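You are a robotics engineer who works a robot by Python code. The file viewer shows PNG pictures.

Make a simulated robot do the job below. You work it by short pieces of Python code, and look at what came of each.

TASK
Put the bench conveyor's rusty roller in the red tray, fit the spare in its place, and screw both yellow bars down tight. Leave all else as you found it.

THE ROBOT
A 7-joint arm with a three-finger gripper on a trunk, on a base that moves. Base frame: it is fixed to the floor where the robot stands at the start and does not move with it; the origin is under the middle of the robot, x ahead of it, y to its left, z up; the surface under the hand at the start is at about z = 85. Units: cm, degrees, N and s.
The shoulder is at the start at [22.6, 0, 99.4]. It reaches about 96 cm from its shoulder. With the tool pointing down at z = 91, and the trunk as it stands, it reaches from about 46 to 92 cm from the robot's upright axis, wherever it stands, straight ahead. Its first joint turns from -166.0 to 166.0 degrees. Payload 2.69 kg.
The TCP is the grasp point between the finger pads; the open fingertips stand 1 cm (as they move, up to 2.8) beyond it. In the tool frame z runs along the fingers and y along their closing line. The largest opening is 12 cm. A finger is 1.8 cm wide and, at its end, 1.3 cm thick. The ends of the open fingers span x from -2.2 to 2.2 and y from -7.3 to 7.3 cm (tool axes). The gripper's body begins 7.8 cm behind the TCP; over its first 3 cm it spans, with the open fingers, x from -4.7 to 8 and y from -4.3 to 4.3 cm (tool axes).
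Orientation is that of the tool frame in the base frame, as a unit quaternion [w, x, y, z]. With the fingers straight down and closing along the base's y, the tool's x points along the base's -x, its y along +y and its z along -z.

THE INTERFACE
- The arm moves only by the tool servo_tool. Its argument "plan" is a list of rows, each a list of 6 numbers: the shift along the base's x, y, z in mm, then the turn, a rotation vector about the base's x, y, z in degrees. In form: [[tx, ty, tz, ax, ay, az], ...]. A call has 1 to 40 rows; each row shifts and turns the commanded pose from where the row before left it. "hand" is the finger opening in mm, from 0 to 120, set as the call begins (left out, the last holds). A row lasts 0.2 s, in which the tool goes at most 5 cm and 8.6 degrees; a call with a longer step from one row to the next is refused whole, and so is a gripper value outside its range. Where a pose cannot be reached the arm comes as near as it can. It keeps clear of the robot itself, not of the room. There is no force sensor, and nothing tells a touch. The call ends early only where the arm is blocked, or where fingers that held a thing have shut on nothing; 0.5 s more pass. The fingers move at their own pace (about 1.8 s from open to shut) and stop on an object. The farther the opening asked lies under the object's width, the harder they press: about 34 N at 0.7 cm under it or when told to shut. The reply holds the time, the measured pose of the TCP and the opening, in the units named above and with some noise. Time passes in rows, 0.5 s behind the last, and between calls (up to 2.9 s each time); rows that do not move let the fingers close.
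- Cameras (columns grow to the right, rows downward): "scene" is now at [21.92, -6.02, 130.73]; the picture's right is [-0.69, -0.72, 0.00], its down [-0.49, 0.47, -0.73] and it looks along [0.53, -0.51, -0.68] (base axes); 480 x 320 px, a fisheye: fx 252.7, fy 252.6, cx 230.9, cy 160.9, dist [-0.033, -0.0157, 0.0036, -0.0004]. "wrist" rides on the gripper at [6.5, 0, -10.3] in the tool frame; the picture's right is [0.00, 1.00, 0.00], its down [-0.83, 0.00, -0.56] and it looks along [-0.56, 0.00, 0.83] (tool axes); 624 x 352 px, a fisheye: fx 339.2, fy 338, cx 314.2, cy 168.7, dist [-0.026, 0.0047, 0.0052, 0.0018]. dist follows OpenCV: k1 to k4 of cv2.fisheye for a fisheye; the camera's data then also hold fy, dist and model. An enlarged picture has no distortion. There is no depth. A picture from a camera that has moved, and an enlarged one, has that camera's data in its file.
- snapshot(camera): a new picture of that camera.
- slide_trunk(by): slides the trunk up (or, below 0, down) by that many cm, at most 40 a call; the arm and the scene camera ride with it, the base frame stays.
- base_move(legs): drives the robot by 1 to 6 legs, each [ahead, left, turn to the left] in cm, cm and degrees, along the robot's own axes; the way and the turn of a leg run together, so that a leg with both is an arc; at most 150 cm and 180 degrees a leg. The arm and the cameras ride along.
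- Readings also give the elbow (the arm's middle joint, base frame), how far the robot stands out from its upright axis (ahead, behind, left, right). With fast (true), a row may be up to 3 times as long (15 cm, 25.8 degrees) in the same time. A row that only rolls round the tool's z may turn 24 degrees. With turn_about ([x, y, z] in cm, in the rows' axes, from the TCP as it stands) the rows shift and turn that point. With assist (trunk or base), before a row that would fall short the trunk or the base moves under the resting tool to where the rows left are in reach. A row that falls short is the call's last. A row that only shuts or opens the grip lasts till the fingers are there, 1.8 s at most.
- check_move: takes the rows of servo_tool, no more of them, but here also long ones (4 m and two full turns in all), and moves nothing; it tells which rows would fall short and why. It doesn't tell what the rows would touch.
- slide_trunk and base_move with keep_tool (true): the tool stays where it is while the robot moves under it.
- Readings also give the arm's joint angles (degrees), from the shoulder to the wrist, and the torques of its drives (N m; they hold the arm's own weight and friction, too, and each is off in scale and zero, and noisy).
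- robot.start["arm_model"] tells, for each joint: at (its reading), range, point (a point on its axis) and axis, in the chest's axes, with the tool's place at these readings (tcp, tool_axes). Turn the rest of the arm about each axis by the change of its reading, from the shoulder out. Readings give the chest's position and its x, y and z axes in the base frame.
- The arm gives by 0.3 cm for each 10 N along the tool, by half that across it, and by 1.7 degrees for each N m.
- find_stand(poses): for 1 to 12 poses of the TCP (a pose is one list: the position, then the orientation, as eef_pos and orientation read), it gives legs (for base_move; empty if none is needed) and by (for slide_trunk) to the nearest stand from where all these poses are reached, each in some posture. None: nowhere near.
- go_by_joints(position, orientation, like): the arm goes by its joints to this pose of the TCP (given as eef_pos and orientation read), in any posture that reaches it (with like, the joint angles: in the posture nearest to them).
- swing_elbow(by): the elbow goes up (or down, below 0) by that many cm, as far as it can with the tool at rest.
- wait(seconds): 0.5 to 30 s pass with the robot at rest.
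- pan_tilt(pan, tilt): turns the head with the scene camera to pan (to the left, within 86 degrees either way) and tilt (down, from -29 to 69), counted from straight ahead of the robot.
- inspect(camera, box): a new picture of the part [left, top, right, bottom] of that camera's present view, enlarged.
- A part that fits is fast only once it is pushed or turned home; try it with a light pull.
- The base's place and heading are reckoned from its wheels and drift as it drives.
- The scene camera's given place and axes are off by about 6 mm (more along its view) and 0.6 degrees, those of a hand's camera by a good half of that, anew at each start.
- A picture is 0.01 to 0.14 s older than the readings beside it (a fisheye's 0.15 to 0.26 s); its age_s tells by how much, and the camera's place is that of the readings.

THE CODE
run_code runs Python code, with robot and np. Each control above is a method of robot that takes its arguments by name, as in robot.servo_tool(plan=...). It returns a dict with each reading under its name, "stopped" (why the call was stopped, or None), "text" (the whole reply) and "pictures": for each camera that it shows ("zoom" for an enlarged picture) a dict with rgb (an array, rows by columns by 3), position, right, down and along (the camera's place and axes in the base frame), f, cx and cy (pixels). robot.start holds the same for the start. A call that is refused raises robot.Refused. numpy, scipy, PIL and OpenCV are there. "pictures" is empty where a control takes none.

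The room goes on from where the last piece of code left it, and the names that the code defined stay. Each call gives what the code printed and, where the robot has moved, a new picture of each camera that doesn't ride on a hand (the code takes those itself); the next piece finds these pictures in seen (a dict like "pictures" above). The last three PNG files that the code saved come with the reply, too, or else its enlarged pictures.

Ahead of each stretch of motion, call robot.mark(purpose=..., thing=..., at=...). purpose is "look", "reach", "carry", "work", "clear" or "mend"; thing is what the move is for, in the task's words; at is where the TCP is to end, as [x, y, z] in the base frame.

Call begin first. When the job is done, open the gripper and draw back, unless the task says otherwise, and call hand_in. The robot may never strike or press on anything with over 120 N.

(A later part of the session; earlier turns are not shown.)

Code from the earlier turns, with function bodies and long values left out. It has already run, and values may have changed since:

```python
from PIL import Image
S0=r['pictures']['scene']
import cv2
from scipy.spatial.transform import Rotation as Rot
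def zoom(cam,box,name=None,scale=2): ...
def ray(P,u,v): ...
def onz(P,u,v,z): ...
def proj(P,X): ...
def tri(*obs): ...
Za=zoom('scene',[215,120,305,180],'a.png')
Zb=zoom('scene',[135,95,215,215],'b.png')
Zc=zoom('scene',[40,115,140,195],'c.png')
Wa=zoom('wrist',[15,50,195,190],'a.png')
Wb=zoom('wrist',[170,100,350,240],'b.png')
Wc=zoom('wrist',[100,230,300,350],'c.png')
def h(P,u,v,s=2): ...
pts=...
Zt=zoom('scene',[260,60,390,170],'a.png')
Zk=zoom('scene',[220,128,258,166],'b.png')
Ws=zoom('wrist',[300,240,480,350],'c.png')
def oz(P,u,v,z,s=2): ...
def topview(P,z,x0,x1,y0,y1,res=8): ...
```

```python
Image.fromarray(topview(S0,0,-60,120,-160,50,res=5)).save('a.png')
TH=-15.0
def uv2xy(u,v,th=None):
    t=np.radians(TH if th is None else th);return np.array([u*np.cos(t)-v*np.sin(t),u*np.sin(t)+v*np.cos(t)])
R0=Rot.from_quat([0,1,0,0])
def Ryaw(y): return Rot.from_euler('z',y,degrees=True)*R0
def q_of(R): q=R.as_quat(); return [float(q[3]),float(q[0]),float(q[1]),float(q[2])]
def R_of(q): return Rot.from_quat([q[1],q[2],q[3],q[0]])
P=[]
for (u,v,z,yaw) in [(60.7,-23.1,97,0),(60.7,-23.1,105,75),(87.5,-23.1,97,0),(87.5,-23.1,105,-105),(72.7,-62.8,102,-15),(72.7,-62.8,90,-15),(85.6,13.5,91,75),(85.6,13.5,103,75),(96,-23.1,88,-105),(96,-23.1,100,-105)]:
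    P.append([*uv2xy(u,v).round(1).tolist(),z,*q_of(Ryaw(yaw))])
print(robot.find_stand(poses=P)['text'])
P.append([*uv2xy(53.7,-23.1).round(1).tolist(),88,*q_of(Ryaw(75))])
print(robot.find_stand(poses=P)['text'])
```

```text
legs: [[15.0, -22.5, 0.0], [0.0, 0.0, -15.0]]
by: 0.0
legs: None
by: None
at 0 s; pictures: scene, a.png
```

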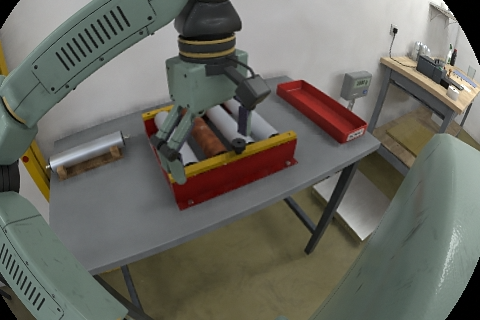

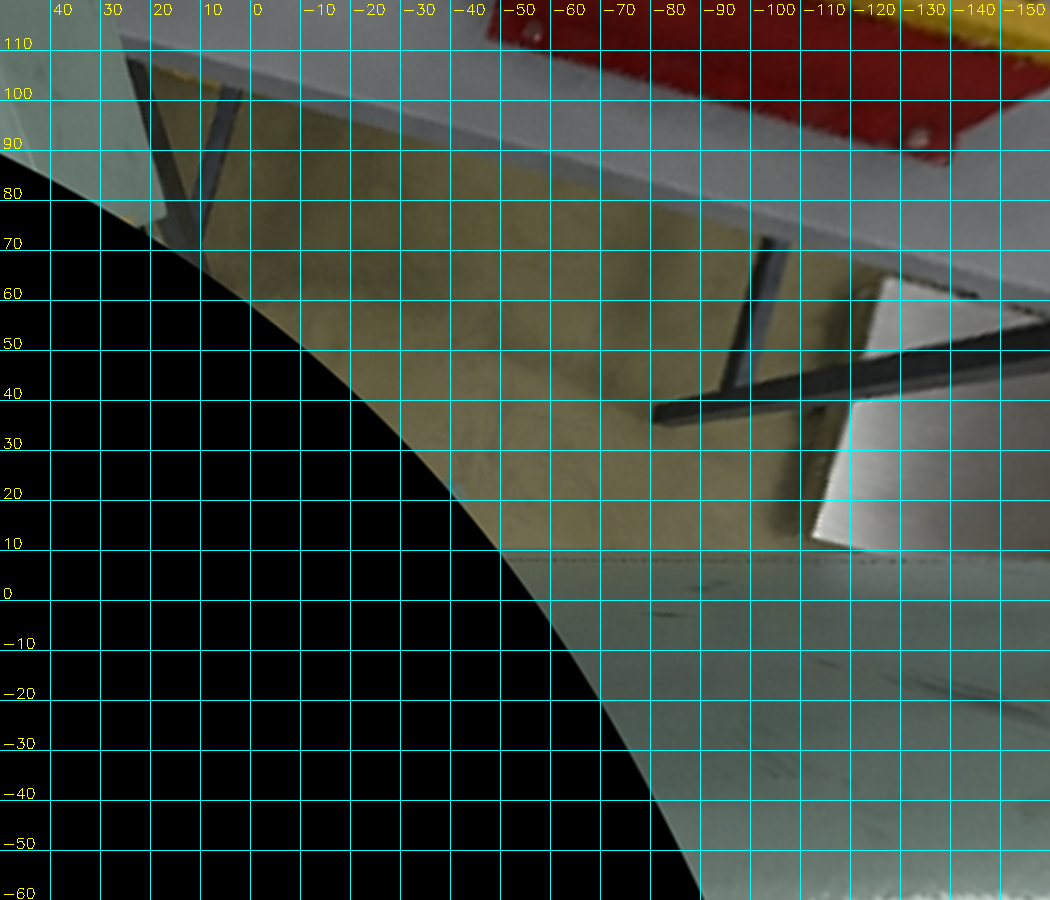

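```python
from scipy.optimize import least_squares
AM=robot.start['arm_model']
A_at=np.array(AM['at']);A_rng=np.array(AM['range']);A_p=np.array(AM['point']);A_ax=np.array(AM['axis']);A_ax/=np.linalg.norm(A_ax,axis=1)[:,None]
def fk(q):
    R=np.eye(3);t=np.zeros(3);pts=[]
    for i in range(7):
        pts.append(R@A_p[i]+t)
        Ri=Rot.from_rotvec(A_ax[i]*np.radians(q[i]-A_at[i])).as_matrix()
        t=R@(A_p[i]-Ri@A_p[i])+t;R=R@Ri
    return R@np.array(AM['tcp'])+t,R@np.array(AM['tool_axes']).T,np.array(pts)
def ik(p,R,q0):
    def f(q):
        a,b,_=fk(q)
        return np.r_[a-p,np.degrees(Rot.from_matrix(b@R.T).as_rotvec())*.5,(q-q0)*.002]
    s=least_squares(f,np.clip(q0,A_rng[:,0]+.1,A_rng[:,1]-.1),bounds=(A_rng[:,0],A_rng[:,1]))
    return s.x,np.linalg.norm(s.fun[:6])
print(np.linalg.norm(A_p[3]-A_p[1]),np.linalg.norm(A_p[5]-A_p[3]))
def test(su,sv,hd=0,dz=0):
    print('stand',su,sv,hd,dz);q=A_at.copy()
    Rb=Rot.from_euler('z',hd,degrees=True)
    for n,u,v,z,yaw in [('nk',60.7,-23.1,97,0),('nkU',60.7,-23.1,104,0),('fk',87.5,-23.1,97,0),('fkU',87.5,-23.1,104,0),('trayU',72.7,-62.8,103,0),('tray',72.7,-62.8,90,0),('spare',85.6,13.5,91,0),('spareU',85.6,13.5,103,0),('back',96,-23.1,88,0),('backU',96,-23.1,100,0),('front',53.7,-23.1,88,0),('left',60,11,88,0),('left2',72,11,88,0),('right',72,-48,88,0)]:
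        p=Rb.inv().apply([u-su,v-sv,0])+[-12.6,0,z-99.4-dz]
        q,e=ik(p,(Rb.inv()*Ryaw(yaw)).as_matrix(),q)
        print('  ',n,q.round(0),round(e,2),'elbow z',round(fk(q)[2][3][2]+99.4+dz,1))
test(8,-20);test(12,-18,0,3);test(13,-15,0,0)
```

```text
36.17640114770954 36.177768035079225
stand 8 -20 0 0
   nk [-56.  94.  53. 130.  61. 115.  98.] 0.0 elbow z 103.8
   nkU [-57. 104.  48. 122.  53. 115. 102.] 0.0 elbow z 110.4
   fk [-36. 103.  73.  77.  81. 109. 136.] 0.0 elbow z 108.3
   fkU [-33. 109.  71.  68.  79. 114. 139.] 0.0 elbow z 112.1
   trayU [ 13. 111.  77.  60.  77. 111. 102.] 0.0 elbow z 113.0
   tray [  8. 101.  82.  74.  82. 100.  97.] 0.0 elbow z 106.6
   spare [-64.  97.  77.  68.  90. 104. 172.] 2.86 elbow z 104.7
   spareU [-61. 104.  67.  61.  90. 114. 172.] 4.57 elbow z 109.5
   back [-25.  94.  76.  57.  94. 104. 148.] 0.0 elbow z 102.9
   backU [-19. 105.  73.  42.  92. 112. 155.] 0.0 elbow z 109.9
   front [-66.  93.  63. 147.  64. 102.  95.] 0.75 elbow z 103.2
   left [-102.   87.   69.  115.   83.  110.  166.] 0.0 elbow z 98.9
   left2 [-84.  90.  73.  97.  87. 107. 167.] 0.0 elbow z 100.7
   right [-17.  98.  79. 101.  80. 100.  95.] 0.0 elbow z 105.0
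stand 12 -18 0 3
   nk [-52.  89.  52. 138.  61. 115.  88.] 0.0 elbow z 103.8
   nkU [-53.  99.  46. 130.  52. 115.  90.] 0.0 elbow z 110.3
   fk [-39.  98.  71.  89.  82. 109. 127.] 0.0 elbow z 108.3
   fkU [-37. 104.  67.  82.  78. 114. 129.] 0.0 elbow z 112.2
   trayU [ 14. 107.  76.  68.  78. 109.  94.] 0.0 elbow z 114.0
   tray [10. 97. 82. 80. 84. 99. 90.] 0.0 elbow z 107.4
   spare [-69.  94.  76.  76.  90. 104. 172.] 0.32 elbow z 105.5
   spareU [-65. 101.  66.  69.  88. 115. 172.] 1.47 elbow z 110.6
   back [-31.  90.  76.  72.  94. 104. 139.] 0.0 elbow z 103.4
   backU [-27. 100.  71.  63.  89. 112. 142.] 0.0 elbow z 110.1
   front [-57.  89.  66. 147.  65. 105.  86.] 4.37 elbow z 102.9
   left [-107.   80.   69.  125.   86.  112.  163.] 0.0 elbow z 97.6
   left2 [-89.  84.  72. 108.  90. 109. 163.] 0.0 elbow z 99.8
   right [-14.  91.  78. 106.  85. 102.  87.] 0.0 elbow z 104.0
stand 13 -15 0 0
   nk [-46.  93.  49. 135.  56. 115.  81.] 0.0 elbow z 103.5
   nkU [-47. 103.  44. 127.  48. 115.  85.] 0.0 elbow z 110.2
   fk [-36. 101.  69.  88.  79. 111. 124.] 0.0 elbow z 107.3
   fkU [-33. 107.  67.  80.  75. 115. 126.] 0.0 elbow z 111.5
   trayU [ 21. 111.  77.  58.  78. 111.  96.] 0.0 elbow z 112.8
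   tray [ 15. 100.  82.  73.  83. 101.  91.] 0.0 elbow z 106.3
   spare [-69.  95.  73.  81.  88. 108. 168.] 0.0 elbow z 103.5
   spareU [-65. 107.  69.  68.  81. 115. 172.] 0.0 elbow z 110.8
   back [-29.  96.  79.  73.  87. 102. 135.] 0.0 elbow z 103.9
   backU [-24. 106.  75.  61.  83. 111. 139.] 0.0 elbow z 110.3
   front [-51.  98.  61. 147.  58.  99.  79.] 3.25 elbow z 105.8
   left [-106.   82.   64.  128.   80.  115.  157.] 0.0 elbow z 95.8
   left2 [-88.  86.  69. 111.  86. 111. 157.] 0.0 elbow z 98.1
   right [ -9.  96.  77. 102.  81. 102.  85.] 0.0 elbow z 103.8
at 0 s; pictures: none, as the robot has not moved
```

```python
def brief(r):
    global last
    last=r
    R=R_of(r['orientation']); e=(R*R0.inv()).as_euler('zyx',degrees=True)
    print('t',r['time_s'],'pos',r['eef_pos'],'yaw/tilts',e.round(2),'grip',r['grip_width'],'stopped',r['stopped'])
    print('   q',r['joint angles'],'tq',r['joint torques'],'elbow',r['elbow'],'chest',r['chest position'],'base',r['robot x, y, heading'])
robot.mark(purpose='reach',thing="near yellow bar's knob",at=[43.7,-53.8,108.5])
r=robot.base_move(legs=[[9.5,-19.3,-15]]);brief(r)
r=robot.pan_tilt(pan=-6,tilt=46);brief(r)
S1=robot.snapshot(camera='scene')['pictures']['scene']
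W1=robot.snapshot(camera='wrist')['pictures']['wrist']
Image.fromarray(S1['rgb']).resize((1440,960),Image.LANCZOS).save('a.png')
Image.fromarray(W1['rgb']).resize((1248,704),Image.LANCZOS).save('b.png')
print({k:v for k,v in S1.items() if k!='rgb'})
```

```text
t 2.0 pos [43.81, -53.92, 108.58] yaw/tilts [-14.7   -0.03   0.23] grip 12.03 stopped None
   q [-21.0, 115.1, 49.8, 113.6, 47.9, 111.5, 69.8] tq [-0.26, 11.13, -7.36, -5.5, 0.02, 0.08, -0.23] elbow [60.21, -25.41, 116.69] chest [18.91, -23.85, 99.32] base [6.94, -20.79, -14.4]
t 3.4 pos [43.79, -53.66, 108.61] yaw/tilts [-1.47e+01 -1.00e-02  1.10e-01] grip 12.03 stopped None
   q [-21.1, 115.1, 49.7, 113.7, 48.0, 111.4, 69.8] tq [0.34, 11.33, -7.06, -5.54, 0.05, 0.02, -0.24] elbow [60.38, -25.49, 116.79] chest [18.96, -23.81, 99.39] base [6.94, -20.78, -14.4]
{'position': array([ 29.72, -27.55, 130.25]), 'right': array([-0.3541, -0.9352,  0.    ]), 'down': array([-0.6732,  0.2549, -0.6942]), 'along': array([ 0.6492, -0.2458, -0.7198]), 'f': 252.7, 'cx': 230.9, 'cy': 160.9, 'fy': 252.6, 'dist': array([-0.033 , -0.0157,  0.0036, -0.0004]), 'model': 'fisheye', 'age_s': 0.182}
at 3 s; pictures: scene, a.png, b.png
```

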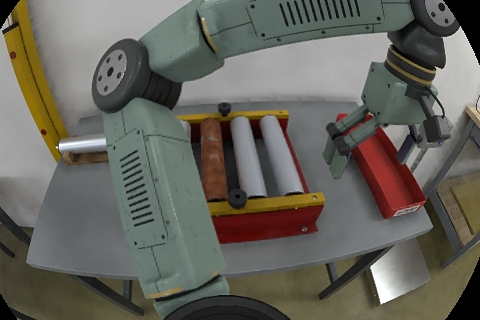

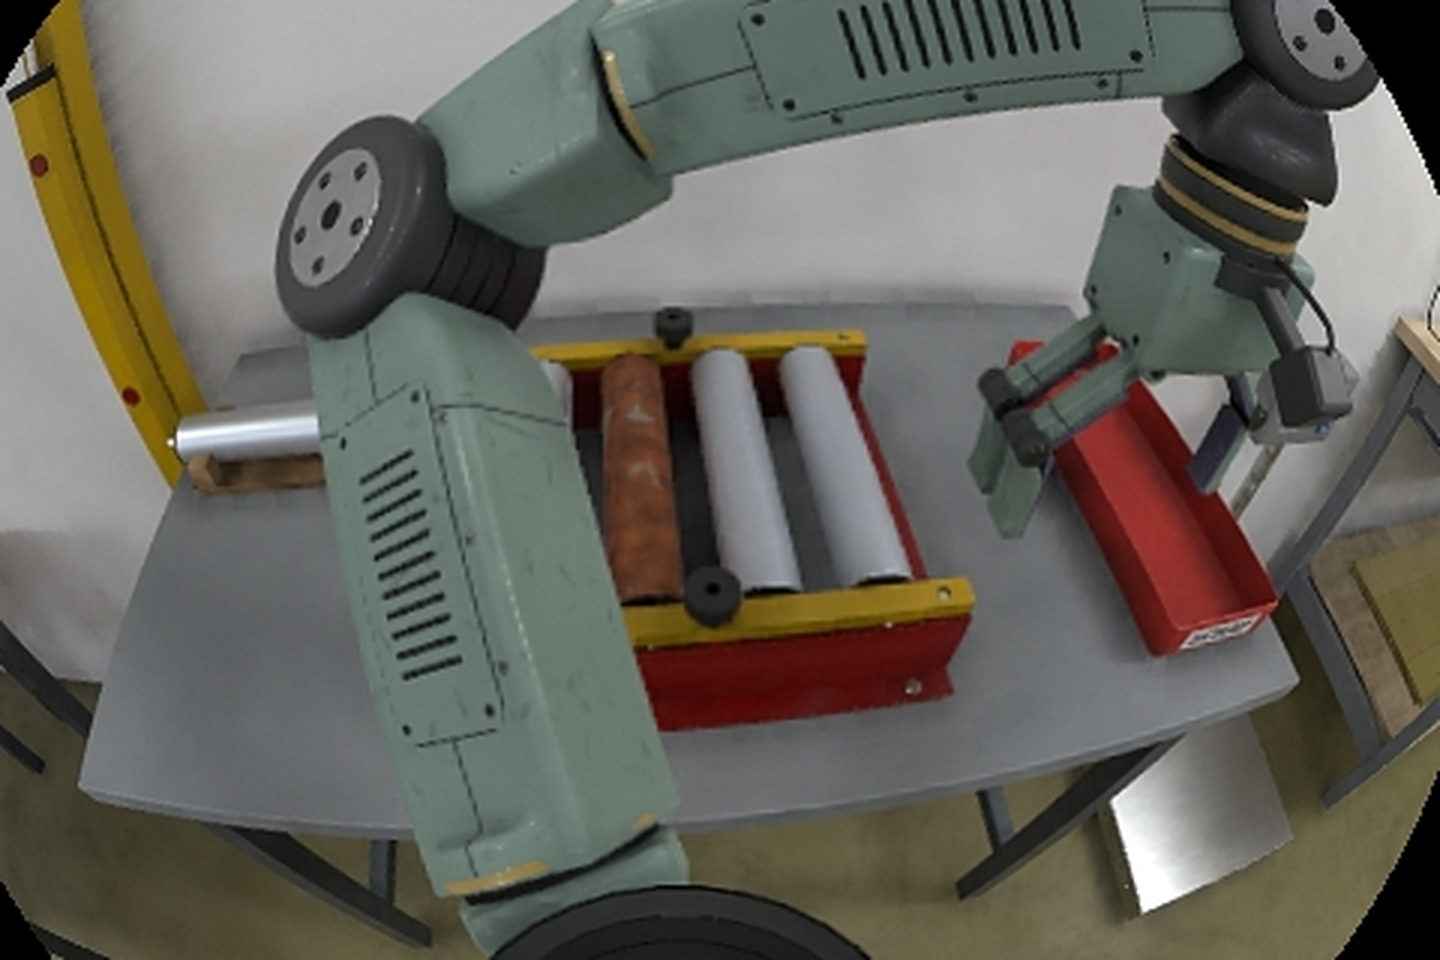

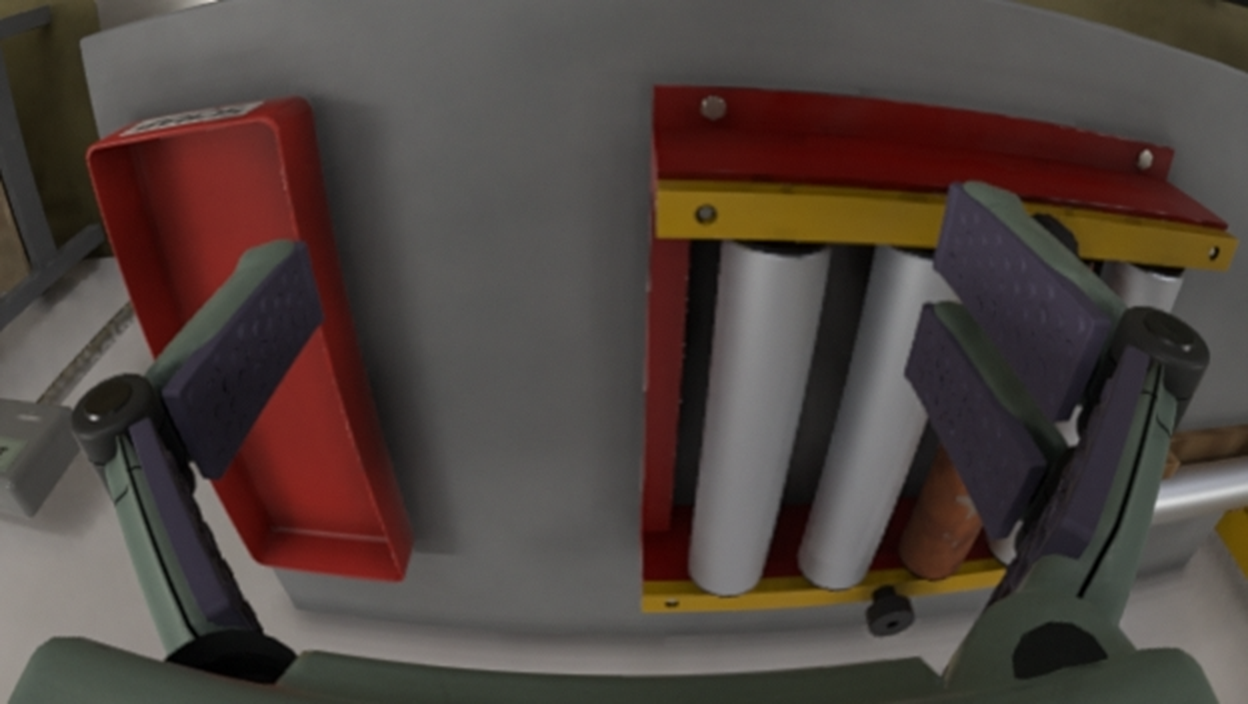

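```python
for i in range(4):
    r=robot.snapshot(camera='wrist');print(r.keys() if i==0 else '',r.get('time_s'),r.get('eef_pos'),r.get('orientation'),r['pictures']['wrist']['position'],r['pictures']['wrist']['along'])
W1a=zoom('wrist',[310,20,450,150],'a.png')
W1b=zoom('wrist',[500,50,624,160],'b.png')
W1c=zoom('wrist',[310,230,490,340],'c.png')
```

```text
dict_keys(['stopped', 'text', 'taken', 'pictures']) None None None [ 37.54 -52.05 118.88] [ 0.5379 -0.1379 -0.8317]
 None None None [ 37.54 -52.05 118.88] [ 0.5379 -0.1379 -0.8317]
 None None None [ 37.54 -52.05 118.88] [ 0.5379 -0.1379 -0.8317]
 None None None [ 37.54 -52.05 118.88] [ 0.5379 -0.1379 -0.8317]
at 3 s; pictures: a.png, b.png, c.png
```

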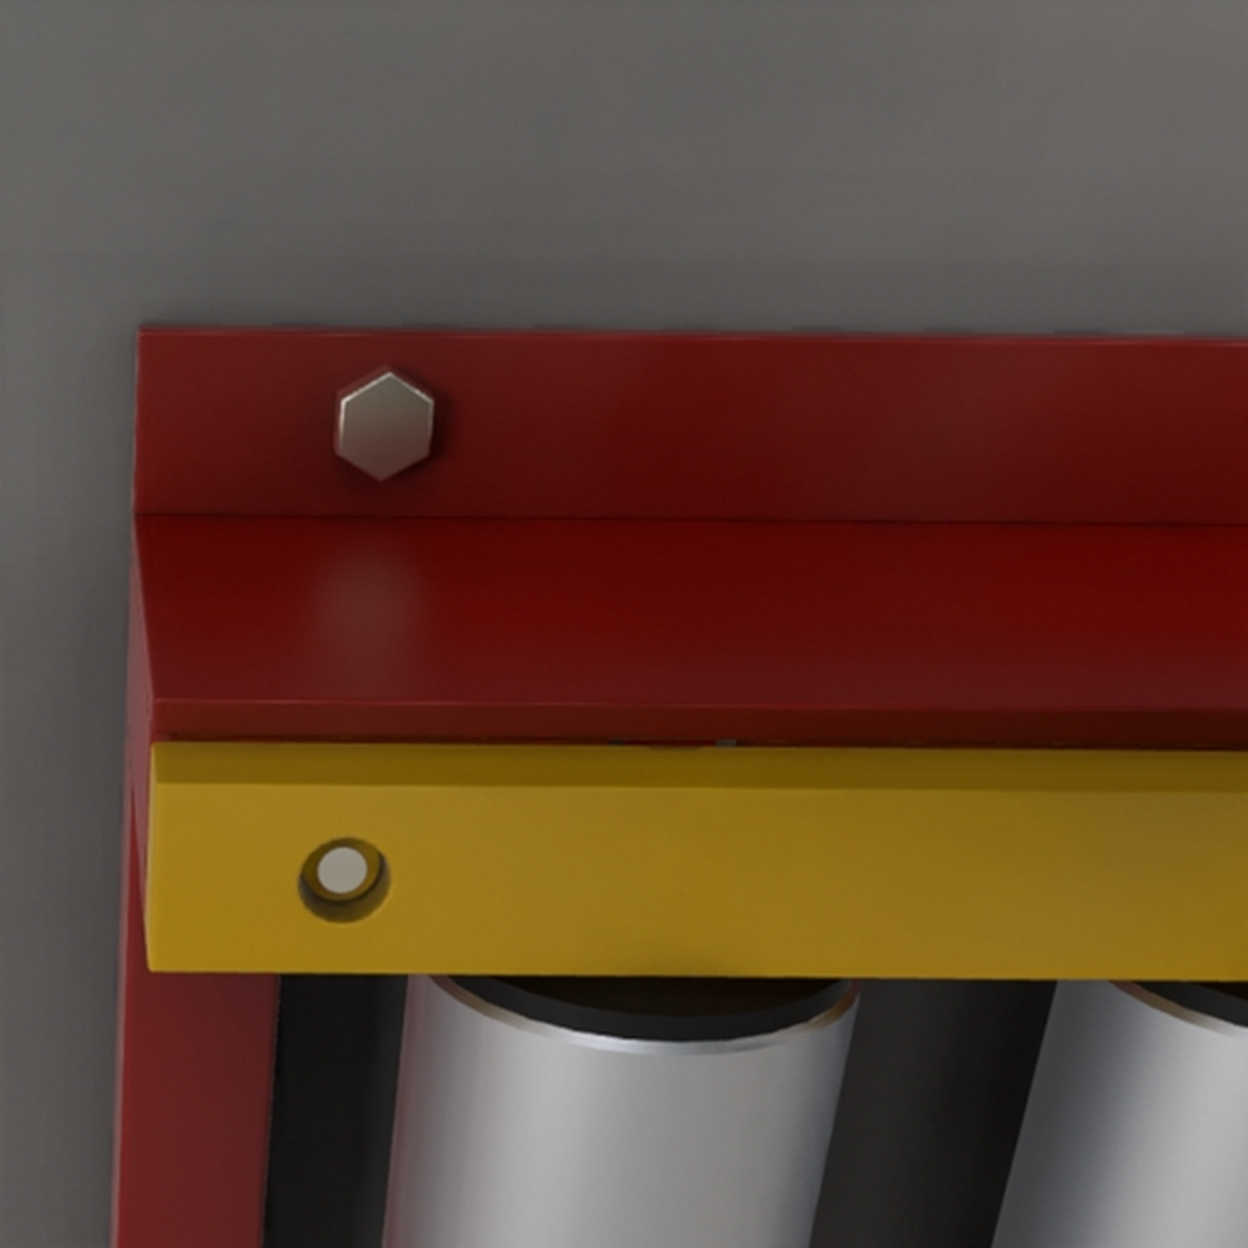

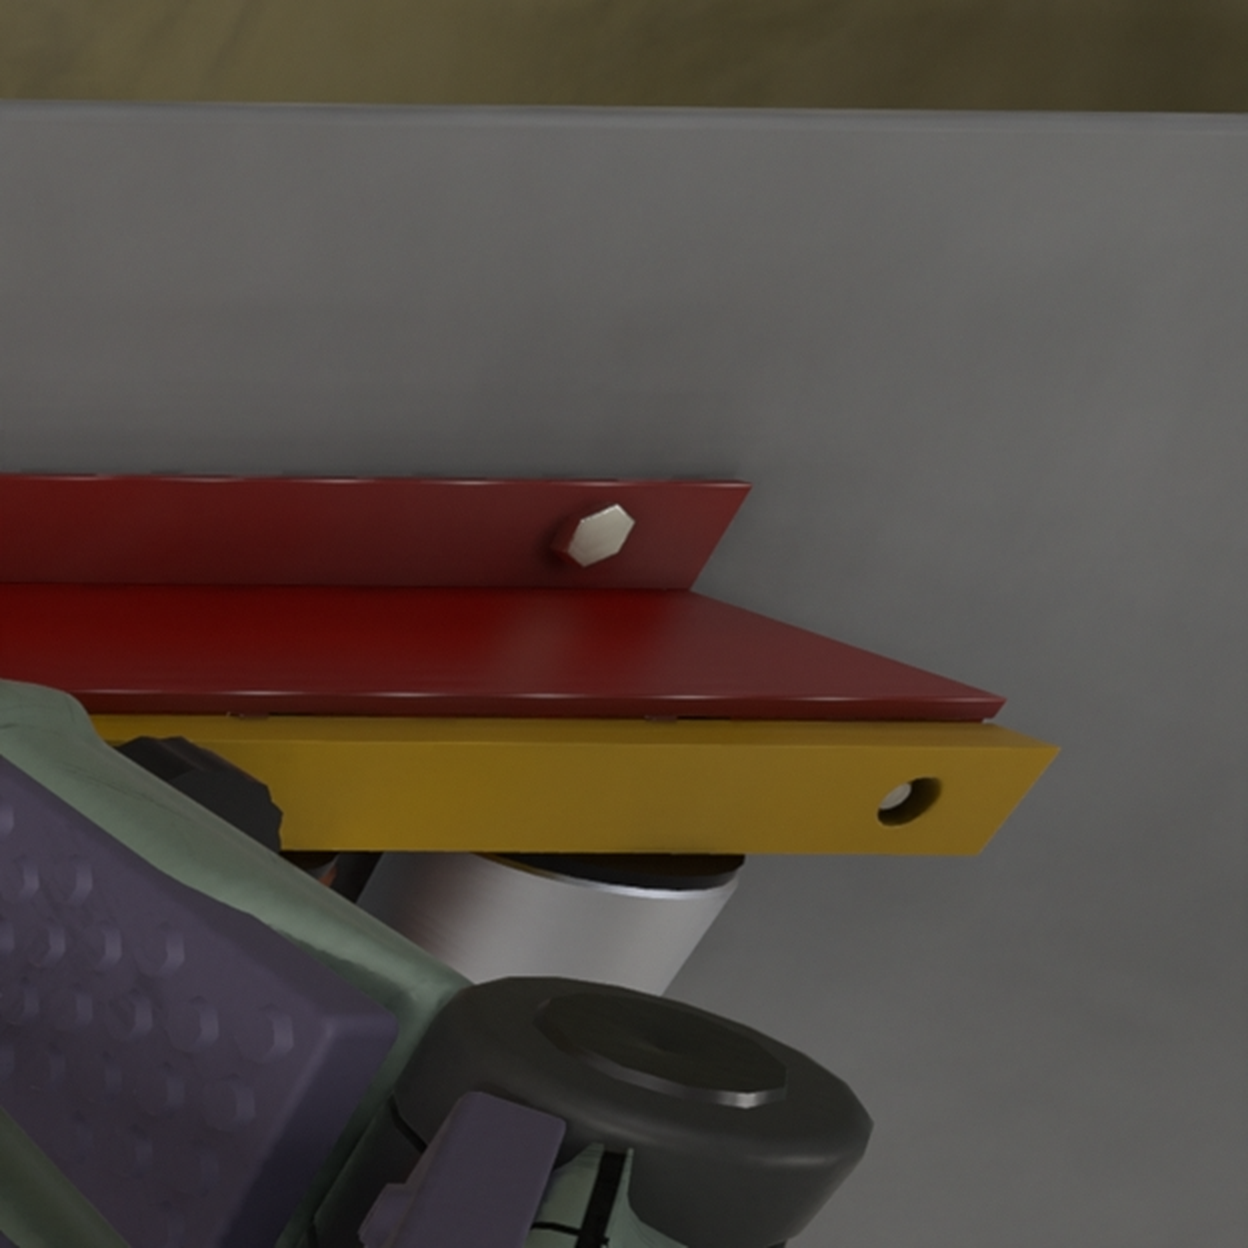

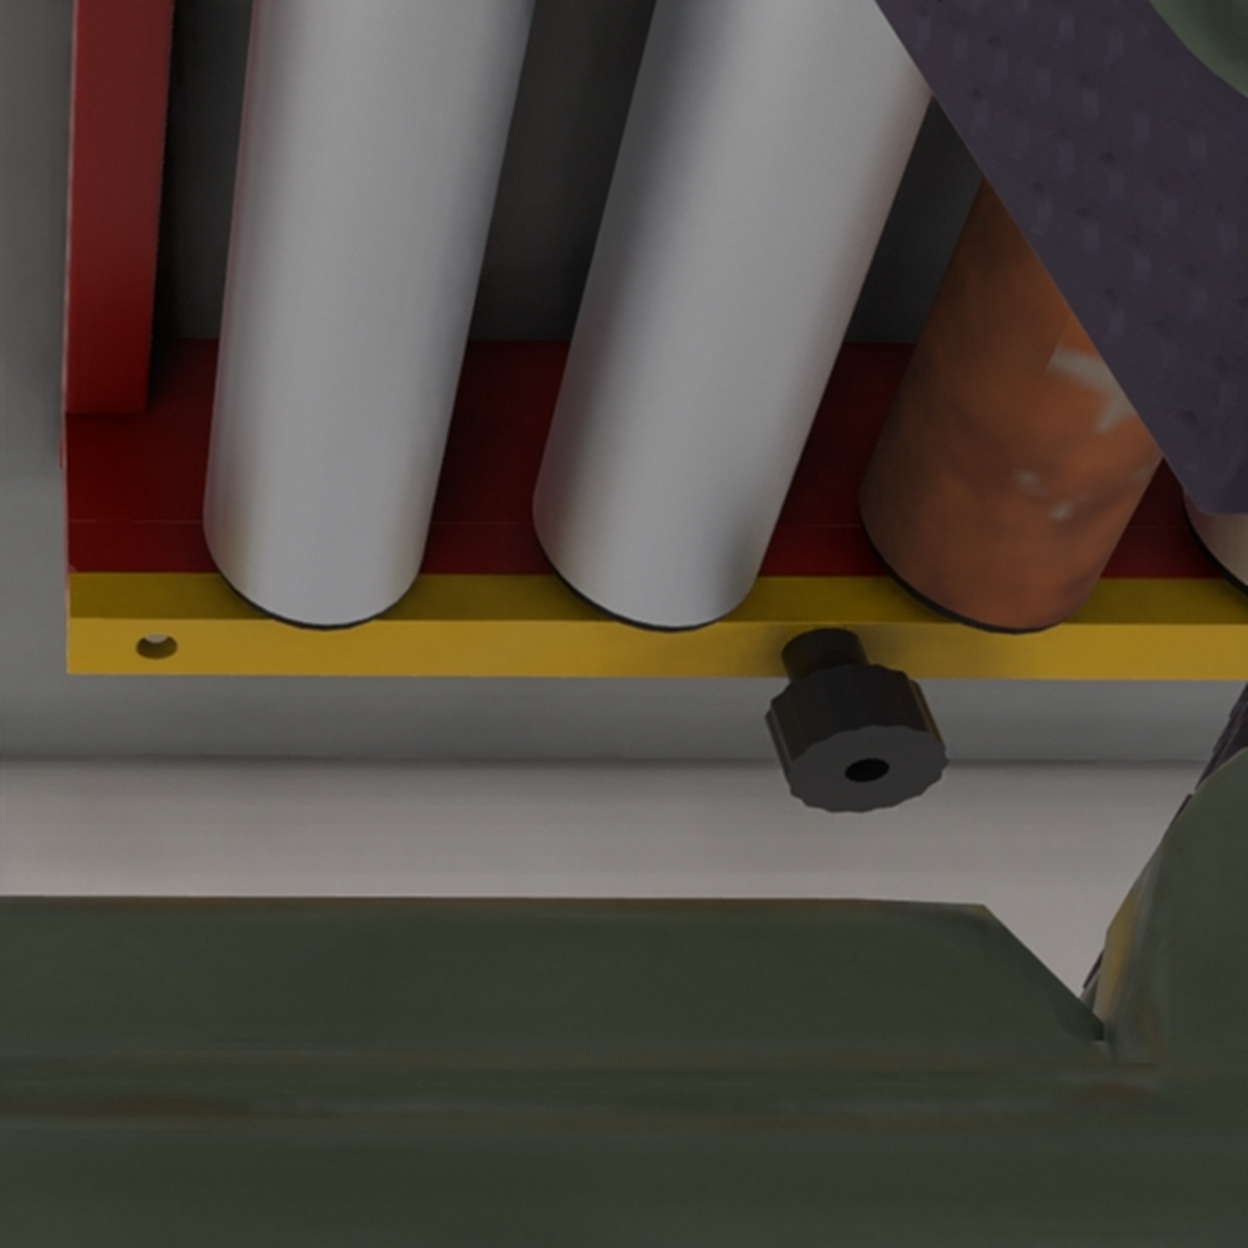

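```python
S1a=zoom('scene',[215,165,335,250],'a.png')
S1b=zoom('scene',[195,85,300,150],'b.png')
W1d=zoom('wrist',[30,30,230,300],'c.png')
```

```text
at 3 s; pictures: a.png, b.png, c.png
```

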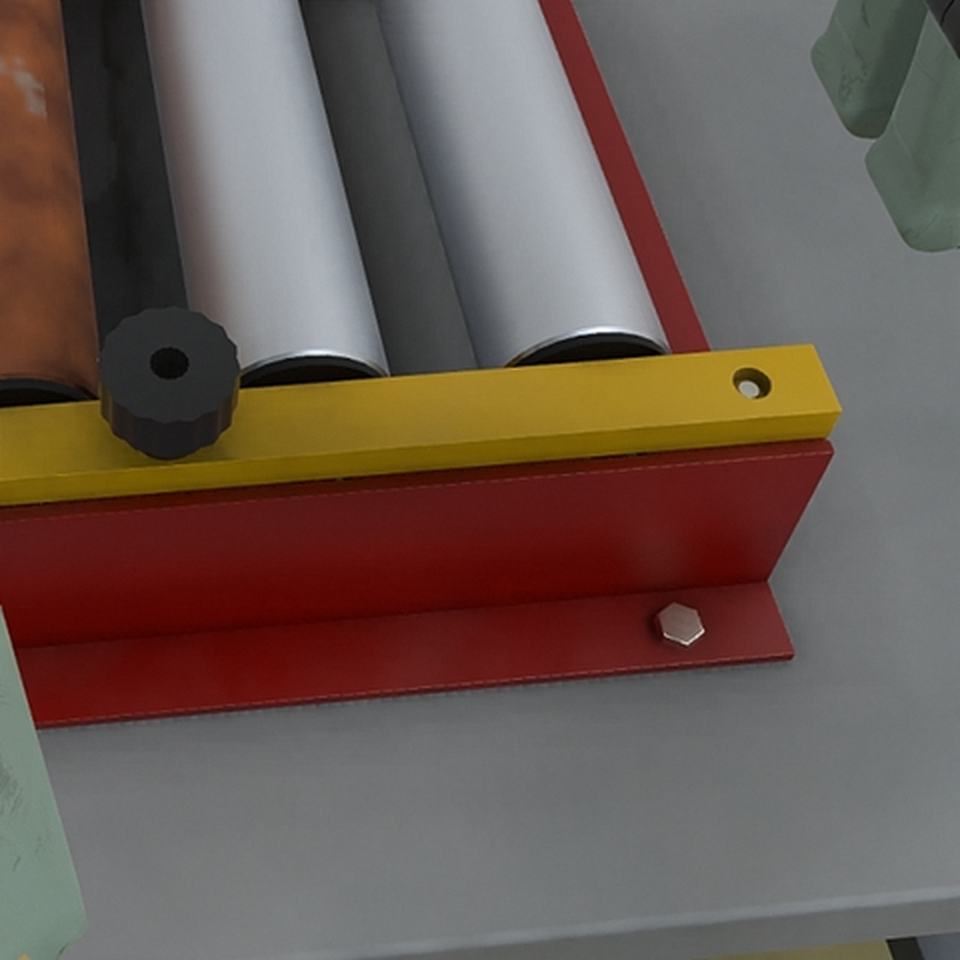

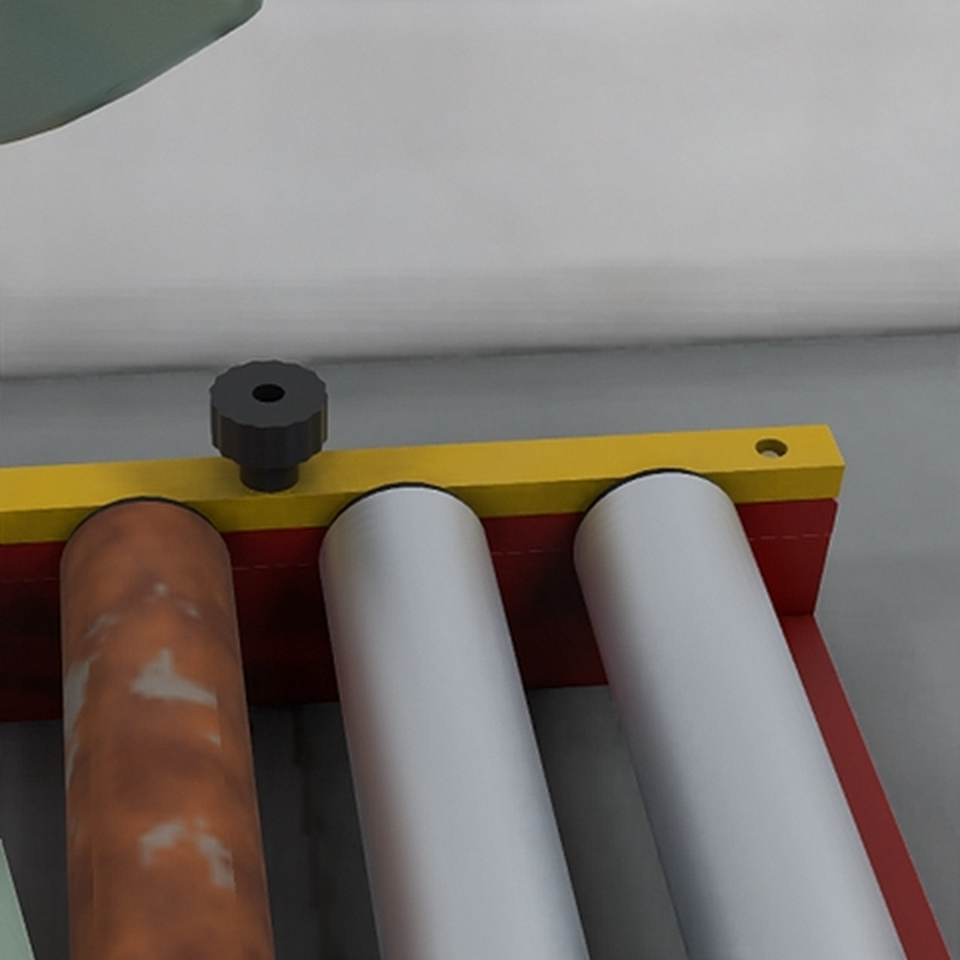

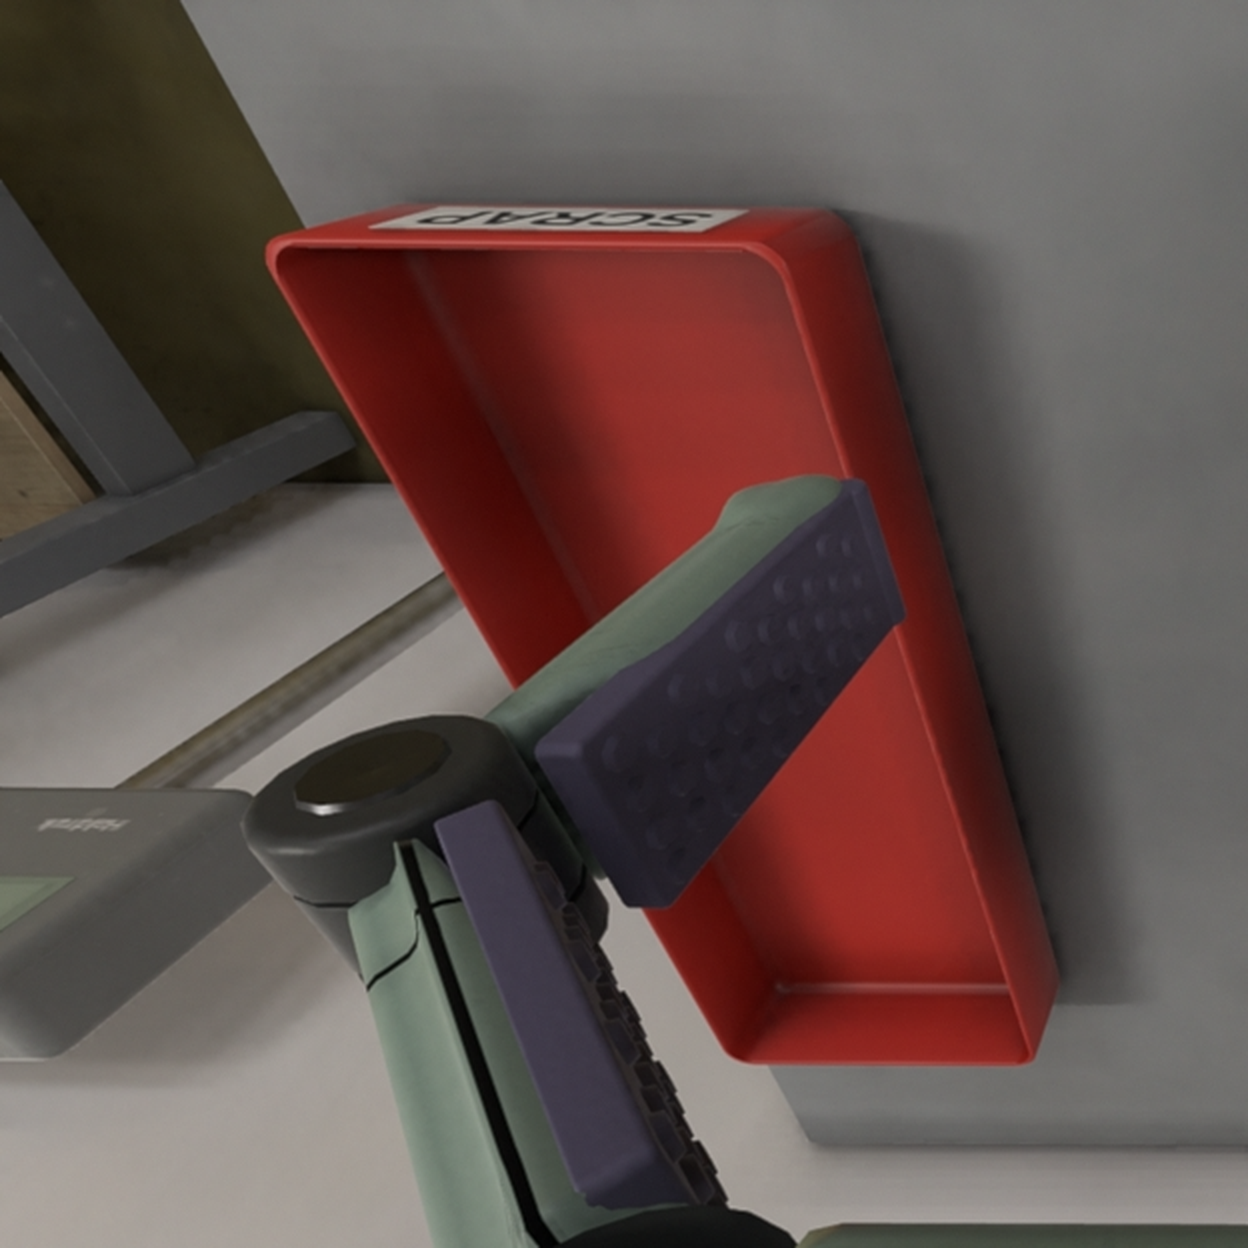

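```python
OBS=[] # (name, P, u, v, cam, viewid, epoch)
def add(P,cam,vid,ep,d,s=2):
    for n,(u,v) in d.items(): OBS.append((n,*h(P,u,v,s),cam,vid,ep))
add(Za,'s','S0',0,{'nRh':(777,321),'nRi':(812,277),'nRo':(866,322),'bR':(763,617),'flR':(875,614),'rtR':(868,368),'nk':(249,409)})
add(Zb,'s','S0',0,{'bL':(621,836),'flL':(540,906),'fLh':(283,163),'fLo':(225,162),'nLi':(448,626),'nLo':(473,674)})
add(Wa,'w','W0',0,{'nRh':(321,662),'nRi':(231,683),'nRo':(197,594),'bR':(597,454),'flR':(470,378),'rtR':(246,553)})
add(Wb,'w','W0',0,{'bL':(960,313),'flL':(1146,292),'nLi':(1081,798),'nLo':(1120,690),'nLh':(968,716),'rtL':(1125,621)})
add(Wc,'w','W0',0,{'fLh':(1046,706),'fLo':(1105,732),'fk':(485,726)})
add(W1a,'w','W1',1,{'bR':(386,426),'flR':(141,331),'rtR':(156,700),'nRo':(156,782),'nRi':(150,970),'nRh':(344,880)})
add(W1b,'w','W1',1,{'bL':(601,535),'flL':(750,486),'rtL':(1006,699),'nLo':(1060,747),'nLi':(979,855),'nLh':(909,801)})
add(W1c,'w','W1',1,{'fRh':(156,646),'fRo':(69,673),'fRi':(70,619),'fk':(867,769)})
add(S1a,'s','S1',1,{'nk':(169,363),'nRh':(752,383),'nRi':(812,345),'nRo':(841,410),'rtR':(833,451),'bR':(682,623),'flR':(794,655)})
add(S1b,'s','S1',1,{'fk':(268,393),'fRh':(771,448),'fRo':(828,424),'fRi':(845,465)})
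G0=dict(cx=66,cy=-41.5,th=-15,D=13.4,Lb=17.3,Hh=15.3,wb=1.0,zb=92.8,zk=96,Db=15.8,Lbo=14.3,zbo=85.7,Df=17,zf=85.3,Dr=14.8,zr=91.4)
EXTRA={}
def model(g):
    m={}
    for s,sa in(('n',-1),('f',1)):
        m[s+'k']=(sa*g['D'],0,g['zk'])
        for t,sb in(('L',1),('R',-1)):
            m[s+t+'h']=(sa*g['D'],sb*g['Hh'],g['zb'])
            m[s+t+'i']=(sa*(g['D']-g['wb']),sb*g['Lb'],g['zb'])
            m[s+t+'o']=(sa*(g['D']+g['wb']),sb*g['Lb'],g['zb'])
    for t,sb in(('L',1),('R',-1)):
        m['b'+t]=(-g['Db'],sb*g['Lbo'],g['zbo']);m['fl'+t]=(-g['Df'],sb*g['Lb'],g['zf']);m['rt'+t]=(-g['Dr'],sb*g['Lb'],g['zr'])
    for k,f in EXTRA.items(): m[k]=f(g)
    return {k:np.r_[uv2xy(a,b,g['th'])+[g['cx'],g['cy']],z] for k,(a,b,z) in m.items()}
def corr(P,c,e=None):
    Q=dict(P);M=np.stack([P['right'],P['down'],P['along']],1).astype(float)
    pos=np.array(P['position'])+M@c[:3];M=M@Rot.from_rotvec(np.radians(c[3:])).as_matrix()
    if e is not None: pos=pos+e[:3];M=Rot.from_rotvec(np.radians(e[3:])).as_matrix()@M
    Q['position']=pos;Q['right'],Q['down'],Q['along']=M.T;return Q
def solve(verbose=True):
    global G,CAL,VE
    keys=list(G0);vids=sorted({o[5] for o in OBS});n=len(keys)
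    def unpack(x):
        return dict(zip(keys,x[:n])),{'w':x[n:n+6],'s':x[n+6:n+12]},x[n+12:n+15],{v:x[n+15+6*i:n+21+6*i] for i,v in enumerate(vids)}
    def res(x):
        g,c,dr,ve=unpack(x);m=model(g);r=[]
        for nm,P,u,v,cam,vid,ep in OBS:
            X=m[nm]
            if ep==0: X=Rot.from_euler('z',dr[2],degrees=True).apply(X)+[dr[0],dr[1],0]
            r+=list((proj(corr(P,c[cam],ve[vid]),X)[0]-[u,v])/0.6)
        r+=list(c['w']/[.3,.3,.4,.35,.35,.35])+list(c['s']/[.5,.5,.8,.6,.6,.6])+list(dr/[.7,.7,.7])
        for v in vids: r+=list(ve[v]/([.04,.04,.04,.06,.06,.06] if v[0]=='W' else [.05,.05,.05,.08,.08,.08]))
        return np.array(r)
    s=least_squares(res,np.r_[[G0[k] for k in keys],np.zeros(15+6*len(vids))])
    G,CAL,dr,VE=unpack(s.x);sd=np.sqrt(np.diag(np.linalg.pinv(s.jac.T@s.jac)))
    if verbose:
        print({k:(round(float(G[k]),2),round(float(sd[i]),2)) for i,k in enumerate(keys)})
        print('cal w',CAL['w'].round(2),sd[n:n+6].round(2));print('cal s',CAL['s'].round(2),'drift',dr.round(2))
        print({v:VE[v].round(2).tolist() for v in vids})
        e=s.fun[:2*len(OBS)].reshape(-1,2)*.6;print('rms',e.std().round(2),[(o[0],o[5],a.round(1).tolist()) for o,a in zip(OBS,e) if abs(a).max()>1.2])
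        m=model(G);print('nk',m['nk'].round(2),'fk',m['fk'].round(2))
solve()
F1=zoom('wrist',[440,80,570,280],'a.png')
```

```text
{'cx': (66.13, 0.47), 'cy': (-40.81, 0.26), 'th': (-15.02, 0.27), 'D': (13.66, 0.15), 'Lb': (16.8, 0.18), 'Hh': (14.85, 0.16), 'wb': (1.02, 0.01), 'zb': (93.35, 0.46), 'zk': (96.13, 0.44), 'Db': (16.36, 0.18), 'Lbo': (13.86, 0.15), 'zbo': (86.14, 0.52), 'Df': (17.29, 0.19), 'zf': (85.66, 0.53), 'Dr': (15.1, 0.17), 'zr': (92.15, 0.47)}
cal w [ 0.15 -0.13  0.35 -0.21 -0.04  0.08] [0.24 0.24 0.33 0.07 0.16 0.23]
cal s [-0.48 -0.63 -0.5  -0.19  0.24 -0.29] drift [-0.05  0.17 -0.4 ]
{'S0': [0.01, -0.01, 0.03, -0.02, 0.03, -0.0], 'S1': [-0.01, 0.01, -0.02, 0.02, -0.01, -0.0], 'W0': [-0.01, 0.0, -0.01, 0.02, 0.02, 0.01], 'W1': [0.01, -0.0, 0.01, -0.03, -0.02, -0.01]}
rms 0.4 []
nk [ 52.93 -37.27  96.13] fk [ 79.32 -44.35  96.13]
at 3 s; pictures: a.png
```

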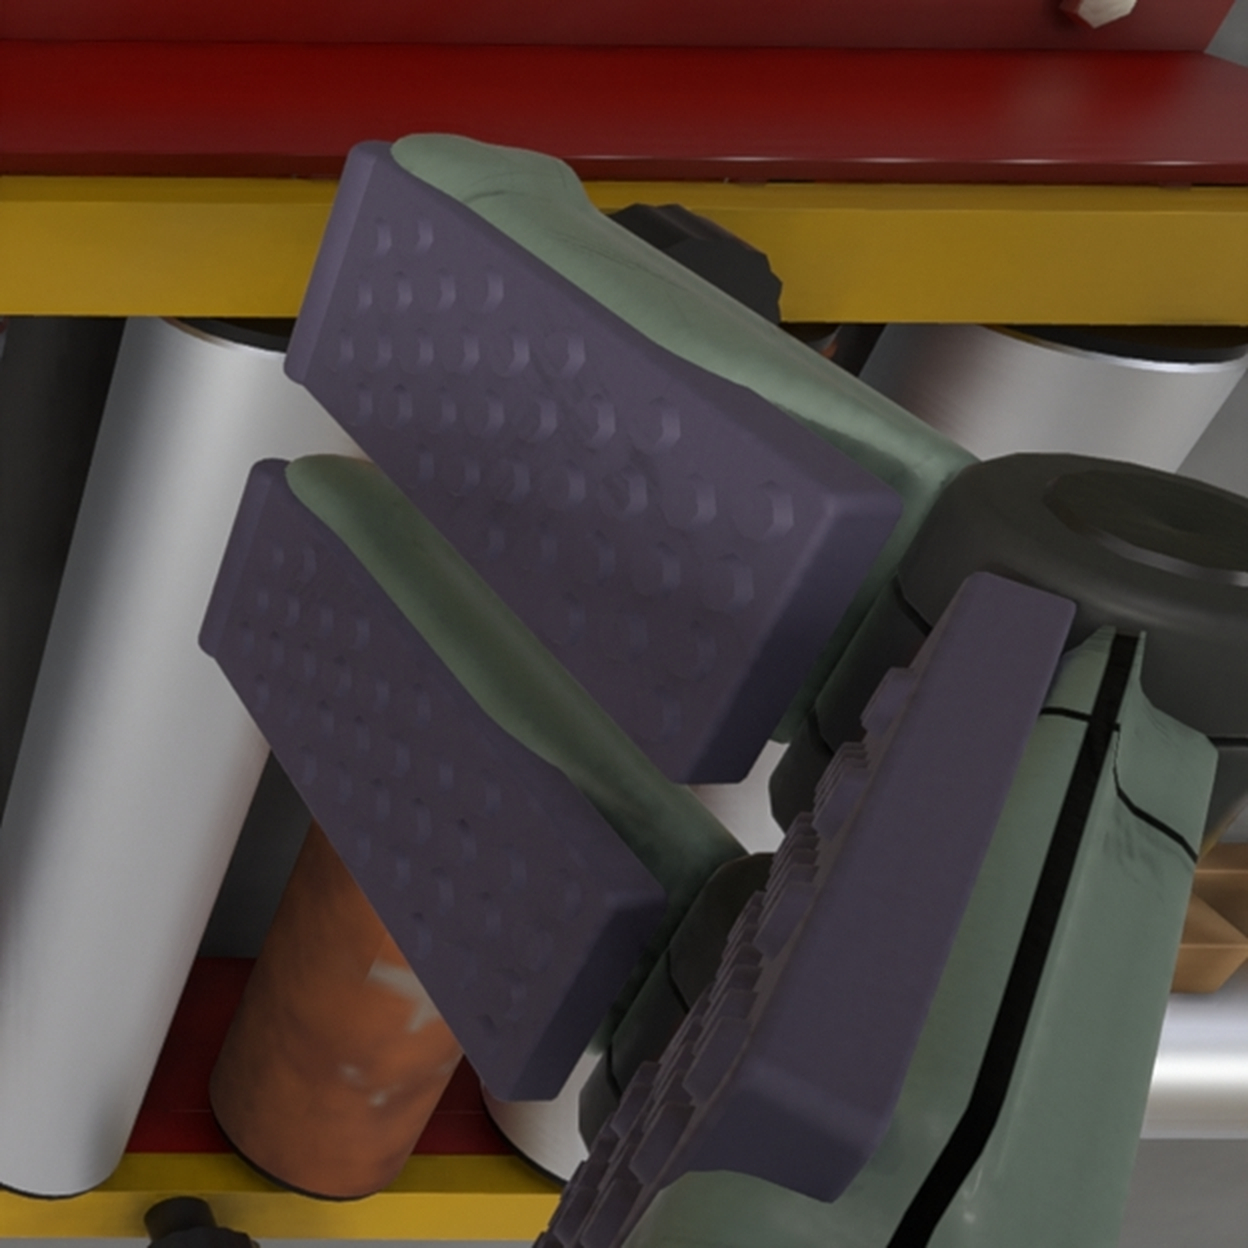

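```python
ca,sa_=0.8313,0.5558
def toolcam(P):
    Q=dict(P);Q['position']=np.array([6.46,0,-10.32]);Q['right']=np.array([0,1.,0]);Q['down']=np.array([-ca,0,-sa_]);Q['along']=np.array([-sa_,0,ca]);return Q
FO=[(F1,354,143,2.2,1,0),(F1,284,372,.4,1,0),(F1,832,500,2.2,1,1),(F1,672,782,.4,1,1),(F1,254,461,-.4,1,0),(F1,197,645,-2.2,1,0),(F1,610,900,-.4,1,1),(F1,505,1100,-2.2,1,1),
(Wa,1050,708,.9,-1,0),(Wa,1102,878,-.9,-1,0),(Wa,700,1042,.9,-1,1),(Wa,808,1230,-.9,-1,1)]
for c in(np.zeros(6),CAL['w']):
  for P,u,v,x,sy,b in FO:
    o,d=ray(*h(corr(toolcam(P),c),u,v));X=o+d*(sy*6.015-o[1])/d[1];print(x,sy,b,X.round(2))
  print()
def fres(x):
    r=[]
    for P,u,v,xx,sy,b in FO:
        _,uu,vv=h(P,u,v)
        r+=list((proj(corr(toolcam(P),x[:6]),[xx,sy*x[8],x[6]-b*x[7]])[0]-[uu,vv])/2.5)
    return np.r_[r,x[:6]/[.3,.3,.4,.35,.35,.35],(x[6]-1)/.05,(x[8]-6.03)/.04]
s=least_squares(fres,[0,0,0,0,0,0,1,4,6]);print(s.x.round(2),np.sqrt(np.diag(np.linalg.inv(s.jac.T@s.jac))).round(2),s.fun.round(1))
```

```text
2.2 1 0 [2.56 6.02 0.71]
0.4 1 0 [0.72 6.02 0.72]
2.2 1 1 [ 2.62  6.02 -4.19]
0.4 1 1 [ 0.87  6.02 -4.15]
-0.4 1 0 [-0.11  6.02  0.76]
-2.2 1 0 [-2.    6.02  0.79]
-0.4 1 1 [ 0.02  6.02 -4.16]
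-2.2 1 1 [-1.67  6.02 -4.19]
0.9 -1 0 [ 1.56 -6.02  0.25]
-0.9 -1 0 [-0.22 -6.02  0.22]
0.9 -1 1 [ 1.6  -6.02 -4.45]
-0.9 -1 1 [ 0.   -6.02 -4.45]

2.2 1 0 [2.52 6.02 0.79]
0.4 1 0 [0.72 6.02 0.8 ]
2.2 1 1 [ 2.6   6.02 -3.99]
0.4 1 1 [ 0.89  6.02 -3.96]
-0.4 1 0 [-0.09  6.02  0.84]
-2.2 1 0 [-1.94  6.02  0.87]
-0.4 1 1 [ 0.06  6.02 -3.97]
-2.2 1 1 [-1.6   6.02 -3.99]
0.9 -1 0 [ 1.33 -6.02  0.85]
-0.9 -1 0 [-0.49 -6.02  0.81]
0.9 -1 1 [ 1.39 -6.02 -3.97]
-0.9 -1 1 [-0.24 -6.02 -3.97]

[ 0.03  0.29  0.57  0.6   0.51 -0.28  1.    4.82  6.11] [0.06 0.05 0.08 0.2  0.24 0.1  0.05 0.04 0.03] [ 0.4 -0.4  0.4 -0.7 -0.3 -1.6 -0.5  1.4  0.9 -0.6  1.2 -1.1 -0.  -0.1
 -1.9  2.2 -0.6 -0.  -1.  -0.8  0.7 -1.   1.3  2.5  0.1  1.   1.4  1.7
  1.5 -0.8 -0.1  2.1]
at 3 s; pictures: none, as the robot has not moved
```

```python
CP=np.array([43.79,-53.68,108.56]); CY=-14.7   # commanded pose as I track it (tool straight down)
def rows_to(wps,v=22.,w=38.,ease=True):
    P=np.array([np.r_[CP,CY]]+[np.r_[p,y] for p,y in wps],float)
    d=np.diff(P,axis=0);T=np.maximum(np.linalg.norm(d[:,:3],axis=1)/v,abs(d[:,3])/w)+1e-6
    t=np.r_[0,np.cumsum(T)];n=max(1,int(np.ceil(t[-1]/.2)))
    wt=np.ones(n)
    if ease and n>=2: wt=np.r_[.35,.75,np.ones(max(0,n-2)),.7,.3]
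    s=np.r_[0,np.cumsum(wt)]/wt.sum()*t[-1]
    Q=np.stack([np.interp(s,t,P[:,i]) for i in range(4)],1);D=np.diff(Q,axis=0)
    return [[float(a[0]*10),float(a[1]*10),float(a[2]*10),0.,0.,float(a[3])] for a in D]
def run(rows,hand=None,quiet=False,**kw):
    global CP,CY,last
    if hand is not None: kw['hand']=hand
    r=robot.servo_tool(plan=rows,**kw)
    a=np.array(rows).sum(0);CP=CP+a[:3]/10;CY+=a[5];last=r
    if not quiet or r['stopped']:
        brief(r);print('   cmd',CP.round(2),round(CY,2),'err',(np.array(r['eef_pos'])-CP).round(2))
    if r['stopped']: print(r['text']);raise RuntimeError('stopped')
    return r
def go(wps,hand=None,v=22.,w=38.,quiet=False): return run(rows_to(wps,v,w),hand,quiet)
def chk(wps): print(robot.check_move(plan=rows_to(wps))['text'])
def grip(mm,quiet=False): return run([[0.]*6],hand=mm,quiet=quiet)
def snap(cam,name=None):
    P=robot.snapshot(camera=cam)['pictures'][cam]
    if name:
        k=2 if cam=='wrist' else 3;im=Image.fromarray(P['rgb']);im.resize((im.width*k,im.height*k),Image.LANCZOS).save(name)
    return P
def zat(cam,X,half,name=None,scale=2):
    P=snap(cam);u,v=proj(corr(P,CAL[cam[0]]),X)[0];H,W=P['rgb'].shape[:2]
    u=np.clip(u,half,W-half);v=np.clip(v,half,H-half)
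    return zoom(cam,[u-half,v-half,u+half,v+half],name,scale)
np.set_printoptions(suppress=True)
nk=model(G)['nk']
tgt=[nk[0],nk[1],101.5]
chk([(tgt,-85)])
robot.mark(purpose='reach',thing="near yellow bar's knob",at=[nk[0],nk[1],97.5])
r=go([(tgt,-85)],hand=56)
print(r['text'])
W2=snap('wrist','a.png');S2=snap('scene','b.png')
```

```text
every row is in reach
t 6.3 pos [52.74, -37.25, 101.66] yaw/tilts [-85.22  -0.01  -0.16] grip 5.62 stopped None
   q [-58.4, 103.6, 47.5, 129.7, 50.0, 110.7, 166.3] tq [0.0, 11.85, -6.8, -5.15, 0.03, 0.06, -0.27] elbow [55.39, -4.4, 110.17] chest [18.96, -23.82, 99.34] base [6.94, -20.78, -14.4]
   cmd [ 52.93 -37.27 101.5 ] -85.0 err [-0.19  0.02  0.16]
time_s: 6.3
eef_pos: [52.74, -37.25, 101.66]
orientation: [0.001, 0.677, 0.736, -0.001]
grip_width: 5.62
joint angles: [-58.4, 103.6, 47.5, 129.7, 50.0, 110.7, 166.3]
joint torques: [0.0, 11.85, -6.8, -5.15, 0.03, 0.06, -0.27]
elbow: [55.39, -4.4, 110.17]
joints allow a turn about the tool's z of: [10.0, -60.0]
trunk travel left (down, up): [-57.1, 4.2]
robot x, y, heading: [6.94, -20.78, -14.4]
stands out: [54.0, 30.6, 34.9, 30.6]
chest position: [18.96, -23.82, 99.34]
chest axes: [[0.9676, -0.2526, 0.0], [0.2526, 0.9676, 0.0001], [0.0, -0.0001, 1.0]]
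head pan, tilt: [-6.1, 46.0]
at 6 s; pictures: scene, a.png, b.png
```

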